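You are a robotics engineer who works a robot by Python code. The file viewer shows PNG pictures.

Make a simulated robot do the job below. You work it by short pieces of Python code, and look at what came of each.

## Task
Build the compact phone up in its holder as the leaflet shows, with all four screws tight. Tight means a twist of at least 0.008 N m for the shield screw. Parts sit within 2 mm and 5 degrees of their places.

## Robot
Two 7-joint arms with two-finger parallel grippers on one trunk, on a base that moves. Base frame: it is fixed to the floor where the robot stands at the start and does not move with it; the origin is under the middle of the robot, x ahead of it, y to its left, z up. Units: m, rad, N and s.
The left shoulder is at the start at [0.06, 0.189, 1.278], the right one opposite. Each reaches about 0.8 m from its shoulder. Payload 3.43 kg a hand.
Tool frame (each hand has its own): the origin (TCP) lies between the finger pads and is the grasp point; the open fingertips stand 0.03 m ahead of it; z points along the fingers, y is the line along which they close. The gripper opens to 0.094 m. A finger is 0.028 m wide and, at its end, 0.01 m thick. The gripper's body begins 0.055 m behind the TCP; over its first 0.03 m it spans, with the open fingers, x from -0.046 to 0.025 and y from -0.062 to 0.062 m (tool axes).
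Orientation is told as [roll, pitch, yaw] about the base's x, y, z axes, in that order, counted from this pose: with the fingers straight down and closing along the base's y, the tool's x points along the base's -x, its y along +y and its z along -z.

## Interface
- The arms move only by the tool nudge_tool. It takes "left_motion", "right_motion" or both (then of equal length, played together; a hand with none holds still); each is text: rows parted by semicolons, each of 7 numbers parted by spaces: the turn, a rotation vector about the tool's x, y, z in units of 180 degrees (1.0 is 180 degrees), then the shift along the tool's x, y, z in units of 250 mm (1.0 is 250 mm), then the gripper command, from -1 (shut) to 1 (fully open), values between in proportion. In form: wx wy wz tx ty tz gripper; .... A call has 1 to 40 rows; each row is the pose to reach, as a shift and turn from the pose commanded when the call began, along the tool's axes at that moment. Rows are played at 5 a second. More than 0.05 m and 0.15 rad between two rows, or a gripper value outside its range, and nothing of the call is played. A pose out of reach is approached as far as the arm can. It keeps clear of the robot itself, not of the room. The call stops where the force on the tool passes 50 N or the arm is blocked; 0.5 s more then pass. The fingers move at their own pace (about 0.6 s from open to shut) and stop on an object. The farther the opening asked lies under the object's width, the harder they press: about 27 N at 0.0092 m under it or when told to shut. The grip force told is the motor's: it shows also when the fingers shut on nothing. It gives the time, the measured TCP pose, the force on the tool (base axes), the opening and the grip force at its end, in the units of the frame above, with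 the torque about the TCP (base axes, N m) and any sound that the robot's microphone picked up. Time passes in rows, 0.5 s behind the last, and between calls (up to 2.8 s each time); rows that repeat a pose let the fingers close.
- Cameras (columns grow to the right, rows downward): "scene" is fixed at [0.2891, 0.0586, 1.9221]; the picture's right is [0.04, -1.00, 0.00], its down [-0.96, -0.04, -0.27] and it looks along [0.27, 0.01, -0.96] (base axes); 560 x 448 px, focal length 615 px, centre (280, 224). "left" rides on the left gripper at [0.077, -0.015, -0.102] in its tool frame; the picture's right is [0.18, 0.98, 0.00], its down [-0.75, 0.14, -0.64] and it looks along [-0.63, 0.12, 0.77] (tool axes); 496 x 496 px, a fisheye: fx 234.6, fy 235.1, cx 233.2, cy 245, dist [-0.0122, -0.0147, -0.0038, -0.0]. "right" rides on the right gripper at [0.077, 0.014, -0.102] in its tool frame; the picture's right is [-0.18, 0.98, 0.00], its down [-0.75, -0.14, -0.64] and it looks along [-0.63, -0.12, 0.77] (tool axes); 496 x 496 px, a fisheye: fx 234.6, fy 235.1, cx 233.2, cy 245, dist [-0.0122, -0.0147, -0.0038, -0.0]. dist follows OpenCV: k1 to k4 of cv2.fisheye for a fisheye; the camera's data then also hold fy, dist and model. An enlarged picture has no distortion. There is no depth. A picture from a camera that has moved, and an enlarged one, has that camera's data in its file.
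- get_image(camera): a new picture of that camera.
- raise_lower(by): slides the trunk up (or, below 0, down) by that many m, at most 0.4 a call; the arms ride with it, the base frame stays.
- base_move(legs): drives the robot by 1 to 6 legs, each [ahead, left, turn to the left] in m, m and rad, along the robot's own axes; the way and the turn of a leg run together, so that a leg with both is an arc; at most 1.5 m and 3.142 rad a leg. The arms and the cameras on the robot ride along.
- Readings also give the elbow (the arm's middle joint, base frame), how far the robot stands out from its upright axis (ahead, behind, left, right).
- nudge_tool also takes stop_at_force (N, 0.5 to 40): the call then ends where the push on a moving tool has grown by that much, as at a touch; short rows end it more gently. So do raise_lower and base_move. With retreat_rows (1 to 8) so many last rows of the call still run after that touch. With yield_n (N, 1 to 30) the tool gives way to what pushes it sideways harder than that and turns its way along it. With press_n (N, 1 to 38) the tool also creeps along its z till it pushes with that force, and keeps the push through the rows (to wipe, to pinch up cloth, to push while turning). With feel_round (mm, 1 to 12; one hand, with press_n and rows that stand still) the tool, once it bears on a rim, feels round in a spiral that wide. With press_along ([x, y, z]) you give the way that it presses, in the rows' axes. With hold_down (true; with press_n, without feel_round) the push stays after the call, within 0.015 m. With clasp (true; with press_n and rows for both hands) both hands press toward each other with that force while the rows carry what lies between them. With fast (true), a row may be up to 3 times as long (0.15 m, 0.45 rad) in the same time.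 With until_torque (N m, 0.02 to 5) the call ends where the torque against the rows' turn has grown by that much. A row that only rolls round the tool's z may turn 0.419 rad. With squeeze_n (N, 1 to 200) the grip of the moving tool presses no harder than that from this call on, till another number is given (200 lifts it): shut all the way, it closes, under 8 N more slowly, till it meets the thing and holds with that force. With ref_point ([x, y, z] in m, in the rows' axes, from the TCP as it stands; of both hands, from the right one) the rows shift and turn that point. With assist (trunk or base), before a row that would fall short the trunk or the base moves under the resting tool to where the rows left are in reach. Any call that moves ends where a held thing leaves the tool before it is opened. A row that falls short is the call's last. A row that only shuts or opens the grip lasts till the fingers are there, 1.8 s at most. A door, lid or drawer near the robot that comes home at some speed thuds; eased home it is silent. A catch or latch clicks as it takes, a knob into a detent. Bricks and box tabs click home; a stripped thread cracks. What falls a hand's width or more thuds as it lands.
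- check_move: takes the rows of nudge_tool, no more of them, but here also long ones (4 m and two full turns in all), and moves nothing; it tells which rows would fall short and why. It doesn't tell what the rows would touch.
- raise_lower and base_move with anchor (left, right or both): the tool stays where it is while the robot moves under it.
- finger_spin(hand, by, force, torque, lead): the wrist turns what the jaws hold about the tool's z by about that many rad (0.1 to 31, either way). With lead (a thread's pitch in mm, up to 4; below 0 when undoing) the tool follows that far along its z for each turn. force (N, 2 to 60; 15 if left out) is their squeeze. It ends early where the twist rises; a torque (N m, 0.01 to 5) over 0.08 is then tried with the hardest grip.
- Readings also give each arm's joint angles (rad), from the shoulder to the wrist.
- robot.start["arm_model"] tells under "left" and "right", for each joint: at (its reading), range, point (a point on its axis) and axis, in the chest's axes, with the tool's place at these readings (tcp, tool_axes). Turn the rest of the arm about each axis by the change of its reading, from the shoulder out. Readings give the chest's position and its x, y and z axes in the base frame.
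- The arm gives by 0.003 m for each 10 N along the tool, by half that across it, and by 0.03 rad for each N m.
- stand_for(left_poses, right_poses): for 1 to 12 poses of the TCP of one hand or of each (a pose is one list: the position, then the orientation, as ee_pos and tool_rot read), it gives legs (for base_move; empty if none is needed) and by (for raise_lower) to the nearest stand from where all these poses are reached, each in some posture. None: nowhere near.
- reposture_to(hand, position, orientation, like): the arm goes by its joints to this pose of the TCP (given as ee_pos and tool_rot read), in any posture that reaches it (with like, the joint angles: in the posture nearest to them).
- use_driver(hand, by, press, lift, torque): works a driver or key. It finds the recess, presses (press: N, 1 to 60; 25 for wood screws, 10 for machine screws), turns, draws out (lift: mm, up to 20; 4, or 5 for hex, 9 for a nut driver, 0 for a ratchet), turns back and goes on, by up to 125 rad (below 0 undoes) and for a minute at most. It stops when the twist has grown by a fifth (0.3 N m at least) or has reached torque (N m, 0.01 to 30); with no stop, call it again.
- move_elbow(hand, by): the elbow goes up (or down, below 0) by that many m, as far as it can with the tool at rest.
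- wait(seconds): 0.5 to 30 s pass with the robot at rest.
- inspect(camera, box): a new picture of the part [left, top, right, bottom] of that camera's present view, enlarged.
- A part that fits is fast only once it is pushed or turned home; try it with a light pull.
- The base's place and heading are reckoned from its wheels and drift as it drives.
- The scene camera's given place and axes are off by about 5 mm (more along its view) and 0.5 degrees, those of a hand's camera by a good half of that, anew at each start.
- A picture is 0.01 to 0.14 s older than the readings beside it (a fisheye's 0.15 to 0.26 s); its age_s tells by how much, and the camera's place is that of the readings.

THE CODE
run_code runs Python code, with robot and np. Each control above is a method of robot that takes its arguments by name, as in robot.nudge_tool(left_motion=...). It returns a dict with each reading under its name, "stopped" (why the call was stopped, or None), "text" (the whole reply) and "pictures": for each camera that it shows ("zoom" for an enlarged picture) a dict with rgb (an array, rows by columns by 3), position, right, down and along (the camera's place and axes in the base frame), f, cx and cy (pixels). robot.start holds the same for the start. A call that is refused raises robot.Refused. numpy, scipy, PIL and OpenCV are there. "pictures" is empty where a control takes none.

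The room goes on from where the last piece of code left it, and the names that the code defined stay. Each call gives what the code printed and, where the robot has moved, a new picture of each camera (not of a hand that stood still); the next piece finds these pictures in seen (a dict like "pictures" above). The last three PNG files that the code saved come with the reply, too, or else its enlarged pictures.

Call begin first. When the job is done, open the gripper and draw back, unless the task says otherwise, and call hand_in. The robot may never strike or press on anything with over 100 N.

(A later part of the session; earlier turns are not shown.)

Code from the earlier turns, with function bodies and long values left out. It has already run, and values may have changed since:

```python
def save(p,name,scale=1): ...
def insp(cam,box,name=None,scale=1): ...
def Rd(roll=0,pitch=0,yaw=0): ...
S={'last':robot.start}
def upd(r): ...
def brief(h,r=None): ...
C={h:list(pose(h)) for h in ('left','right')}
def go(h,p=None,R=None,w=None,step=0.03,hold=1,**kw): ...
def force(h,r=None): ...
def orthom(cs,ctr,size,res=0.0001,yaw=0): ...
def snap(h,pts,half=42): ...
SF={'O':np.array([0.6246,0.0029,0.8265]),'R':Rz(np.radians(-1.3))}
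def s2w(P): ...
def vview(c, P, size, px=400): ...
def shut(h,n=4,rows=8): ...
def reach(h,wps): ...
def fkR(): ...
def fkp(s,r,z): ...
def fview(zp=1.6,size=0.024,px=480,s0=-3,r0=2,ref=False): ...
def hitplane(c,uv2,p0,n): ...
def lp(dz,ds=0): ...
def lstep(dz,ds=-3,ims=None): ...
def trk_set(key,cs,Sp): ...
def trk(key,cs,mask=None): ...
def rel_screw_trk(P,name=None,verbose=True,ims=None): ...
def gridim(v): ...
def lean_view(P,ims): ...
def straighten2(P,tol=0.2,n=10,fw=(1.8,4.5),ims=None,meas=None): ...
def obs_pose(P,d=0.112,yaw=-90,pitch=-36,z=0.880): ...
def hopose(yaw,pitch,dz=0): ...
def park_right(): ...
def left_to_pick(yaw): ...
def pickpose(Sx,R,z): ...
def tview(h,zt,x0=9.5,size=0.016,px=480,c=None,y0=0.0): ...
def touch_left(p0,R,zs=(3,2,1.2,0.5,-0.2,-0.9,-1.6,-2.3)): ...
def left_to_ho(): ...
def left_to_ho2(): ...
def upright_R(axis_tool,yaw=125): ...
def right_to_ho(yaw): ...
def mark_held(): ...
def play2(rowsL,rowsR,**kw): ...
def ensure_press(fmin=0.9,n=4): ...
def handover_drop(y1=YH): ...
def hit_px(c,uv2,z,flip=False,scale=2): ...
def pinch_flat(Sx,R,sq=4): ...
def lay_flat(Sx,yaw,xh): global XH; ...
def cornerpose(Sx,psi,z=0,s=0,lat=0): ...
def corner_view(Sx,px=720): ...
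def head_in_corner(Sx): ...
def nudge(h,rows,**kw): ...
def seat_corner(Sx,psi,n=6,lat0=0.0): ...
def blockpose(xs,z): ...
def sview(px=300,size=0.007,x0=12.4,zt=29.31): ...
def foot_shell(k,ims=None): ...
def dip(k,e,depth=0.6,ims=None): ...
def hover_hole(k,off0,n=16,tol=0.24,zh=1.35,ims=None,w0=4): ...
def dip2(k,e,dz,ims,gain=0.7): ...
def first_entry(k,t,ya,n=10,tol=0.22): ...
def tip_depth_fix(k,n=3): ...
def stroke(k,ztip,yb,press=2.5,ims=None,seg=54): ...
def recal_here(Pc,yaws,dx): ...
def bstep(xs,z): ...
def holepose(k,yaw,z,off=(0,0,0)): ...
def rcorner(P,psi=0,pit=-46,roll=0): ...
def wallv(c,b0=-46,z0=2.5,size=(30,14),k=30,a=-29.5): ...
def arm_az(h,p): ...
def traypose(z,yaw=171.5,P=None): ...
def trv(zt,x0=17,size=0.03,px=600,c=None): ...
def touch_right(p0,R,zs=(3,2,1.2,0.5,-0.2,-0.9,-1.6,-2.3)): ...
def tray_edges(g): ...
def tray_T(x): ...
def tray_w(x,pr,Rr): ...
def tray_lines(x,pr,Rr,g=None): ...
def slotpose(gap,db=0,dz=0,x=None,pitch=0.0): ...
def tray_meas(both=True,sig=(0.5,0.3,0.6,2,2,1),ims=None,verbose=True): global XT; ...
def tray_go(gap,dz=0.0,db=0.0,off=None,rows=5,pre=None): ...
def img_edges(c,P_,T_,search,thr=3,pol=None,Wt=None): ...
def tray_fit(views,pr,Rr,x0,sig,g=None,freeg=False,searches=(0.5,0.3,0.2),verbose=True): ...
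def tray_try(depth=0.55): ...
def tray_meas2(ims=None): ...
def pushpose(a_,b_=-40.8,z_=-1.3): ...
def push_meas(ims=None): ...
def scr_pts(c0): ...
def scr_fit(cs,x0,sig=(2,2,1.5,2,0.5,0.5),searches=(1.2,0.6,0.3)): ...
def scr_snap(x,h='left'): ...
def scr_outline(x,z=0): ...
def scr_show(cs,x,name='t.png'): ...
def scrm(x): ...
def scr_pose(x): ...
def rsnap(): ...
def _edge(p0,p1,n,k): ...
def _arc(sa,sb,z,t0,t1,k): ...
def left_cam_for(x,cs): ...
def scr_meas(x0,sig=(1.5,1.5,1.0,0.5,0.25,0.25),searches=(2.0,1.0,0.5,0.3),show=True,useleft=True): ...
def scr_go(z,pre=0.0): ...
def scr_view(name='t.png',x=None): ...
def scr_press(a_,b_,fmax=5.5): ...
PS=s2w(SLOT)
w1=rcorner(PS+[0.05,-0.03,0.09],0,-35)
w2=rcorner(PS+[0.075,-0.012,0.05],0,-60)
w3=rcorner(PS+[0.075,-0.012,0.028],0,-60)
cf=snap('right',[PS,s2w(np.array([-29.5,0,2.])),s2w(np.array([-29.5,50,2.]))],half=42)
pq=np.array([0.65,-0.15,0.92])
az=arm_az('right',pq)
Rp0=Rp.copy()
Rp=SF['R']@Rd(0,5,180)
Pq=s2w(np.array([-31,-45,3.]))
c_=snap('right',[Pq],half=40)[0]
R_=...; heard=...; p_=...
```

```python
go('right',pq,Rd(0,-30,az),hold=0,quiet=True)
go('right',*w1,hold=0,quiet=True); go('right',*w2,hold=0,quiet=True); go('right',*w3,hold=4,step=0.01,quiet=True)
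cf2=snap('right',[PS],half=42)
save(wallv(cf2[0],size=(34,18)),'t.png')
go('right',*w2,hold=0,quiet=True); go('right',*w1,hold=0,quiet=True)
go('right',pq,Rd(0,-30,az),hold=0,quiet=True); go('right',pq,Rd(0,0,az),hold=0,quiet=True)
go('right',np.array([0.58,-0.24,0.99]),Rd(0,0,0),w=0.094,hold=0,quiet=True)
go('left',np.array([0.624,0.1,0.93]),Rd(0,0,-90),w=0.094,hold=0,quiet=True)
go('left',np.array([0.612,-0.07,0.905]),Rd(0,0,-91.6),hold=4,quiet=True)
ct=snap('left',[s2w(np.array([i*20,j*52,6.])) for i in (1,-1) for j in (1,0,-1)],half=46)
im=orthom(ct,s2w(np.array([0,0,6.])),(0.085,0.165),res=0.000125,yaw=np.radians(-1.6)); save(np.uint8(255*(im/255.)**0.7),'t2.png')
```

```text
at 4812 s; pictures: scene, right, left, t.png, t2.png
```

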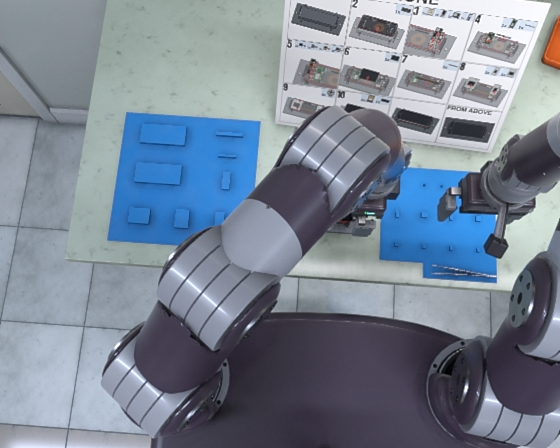

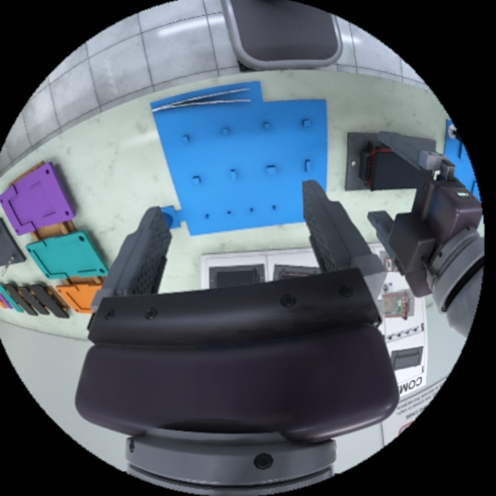

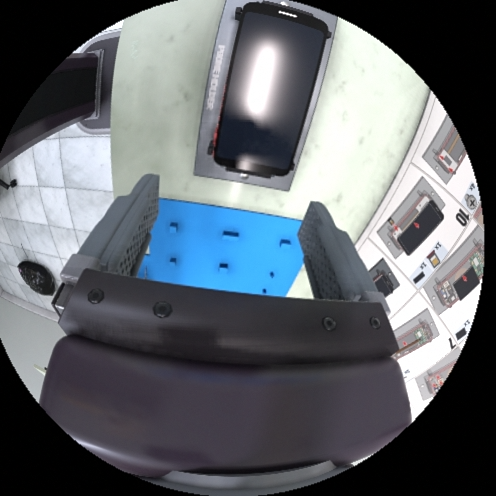

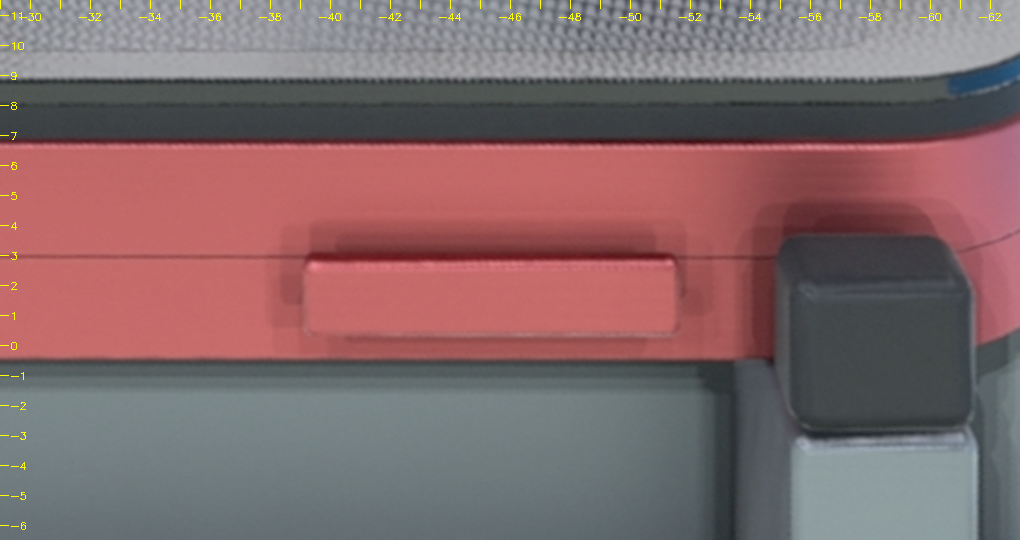

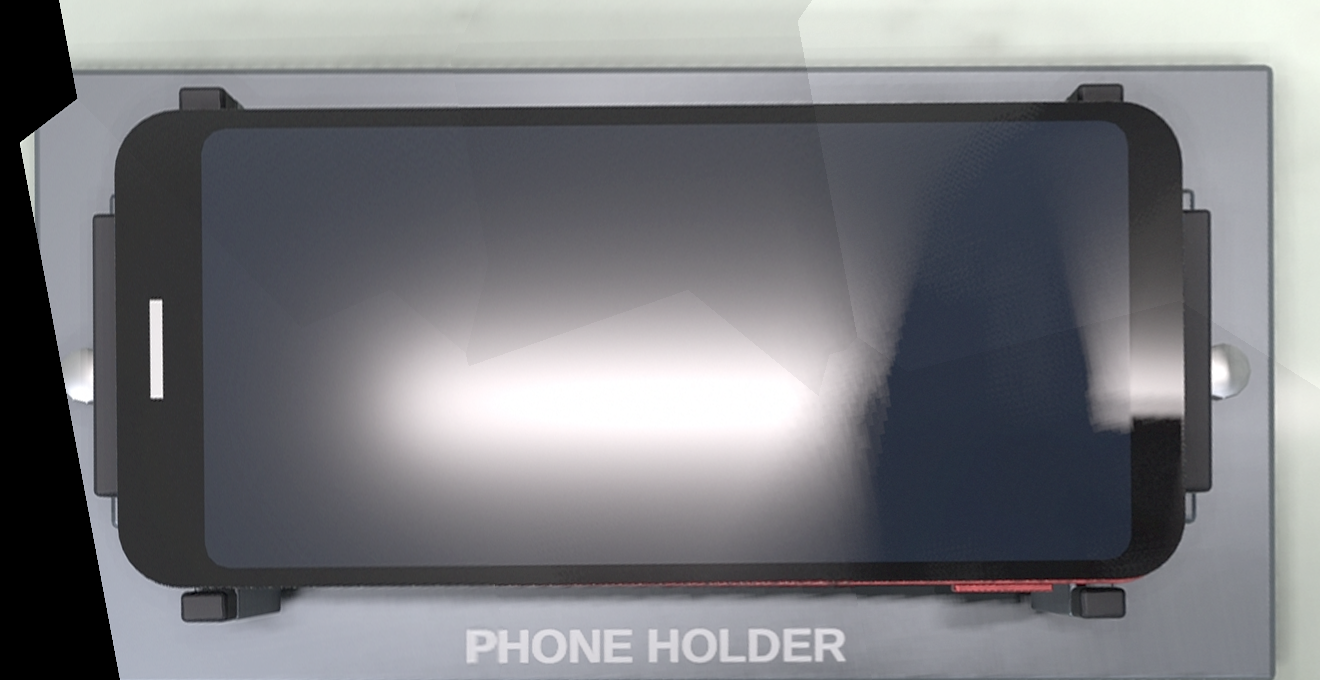

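```python
go('left',np.array([0.60,0.05,0.99]),Rd(0,0,-70),hold=0,quiet=True)
go('left',np.array([0.54,0.42,1.04]),Rd(0,0,0),w=0.094,hold=1,quiet=True)
go('right',np.array([0.54,-0.30,1.04]),Rd(0,0,0),hold=0,quiet=True)
go('right',np.array([0.52,-0.46,1.05]),Rd(0,0,0),w=0.094,hold=1,quiet=True)
r=upd(robot.wait(seconds=2)); brief('left'); brief('right')
z=insp('scene',[95,90,545,300]); save(z['rgb'],'t.png',2)
```

```text
left t=4822.2 p [0.5406 0.4186 1.0412] rpy [ 0.29  0.17 -0.11] F [-0.9, 0.7, -0.2] w 0.0914 gf 0.1 stopped None
right t=4822.2 p [ 0.5169 -0.4579  1.0497] rpy [-0.17 -0.4   0.06] F [-0.4, -0.2, 0.3] w 0.094 gf 0.0 stopped None
at 4822 s; pictures: scene, right, left, t.png
```

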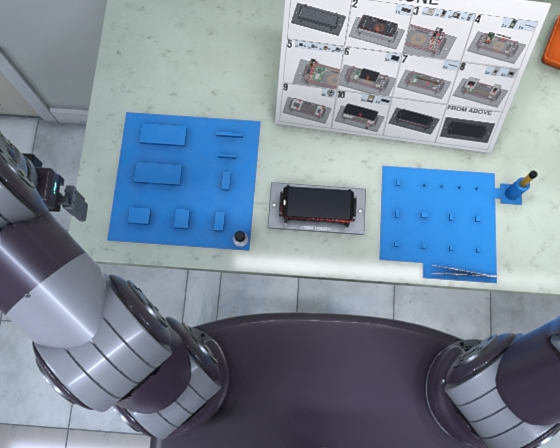

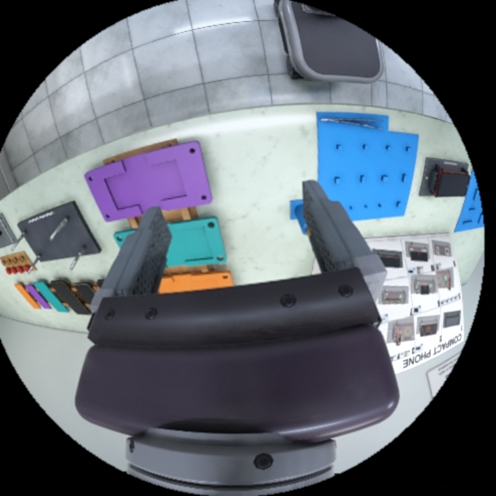

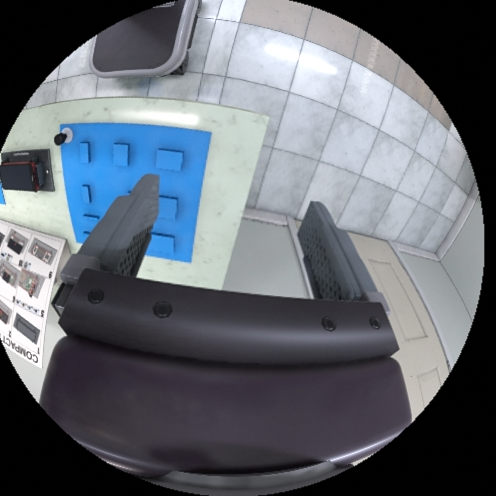

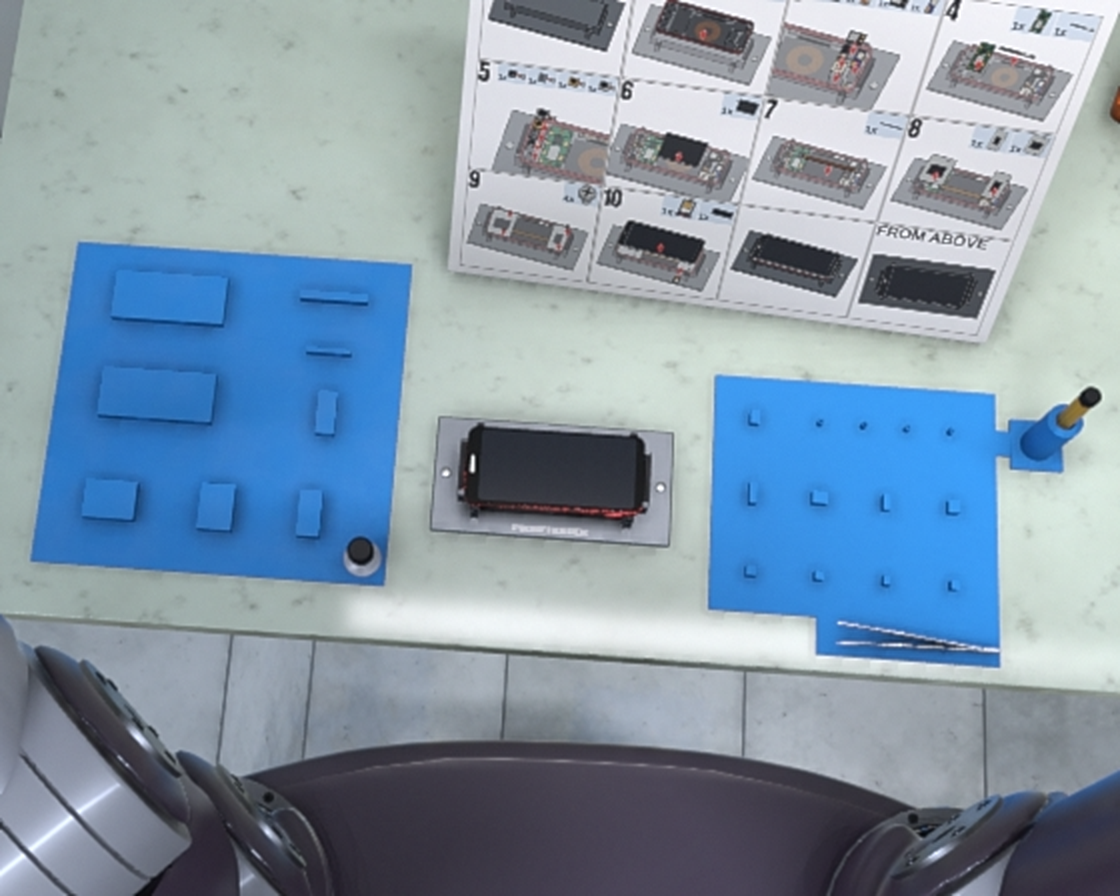

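Request:
hand_in()

```text
Handed in.
```

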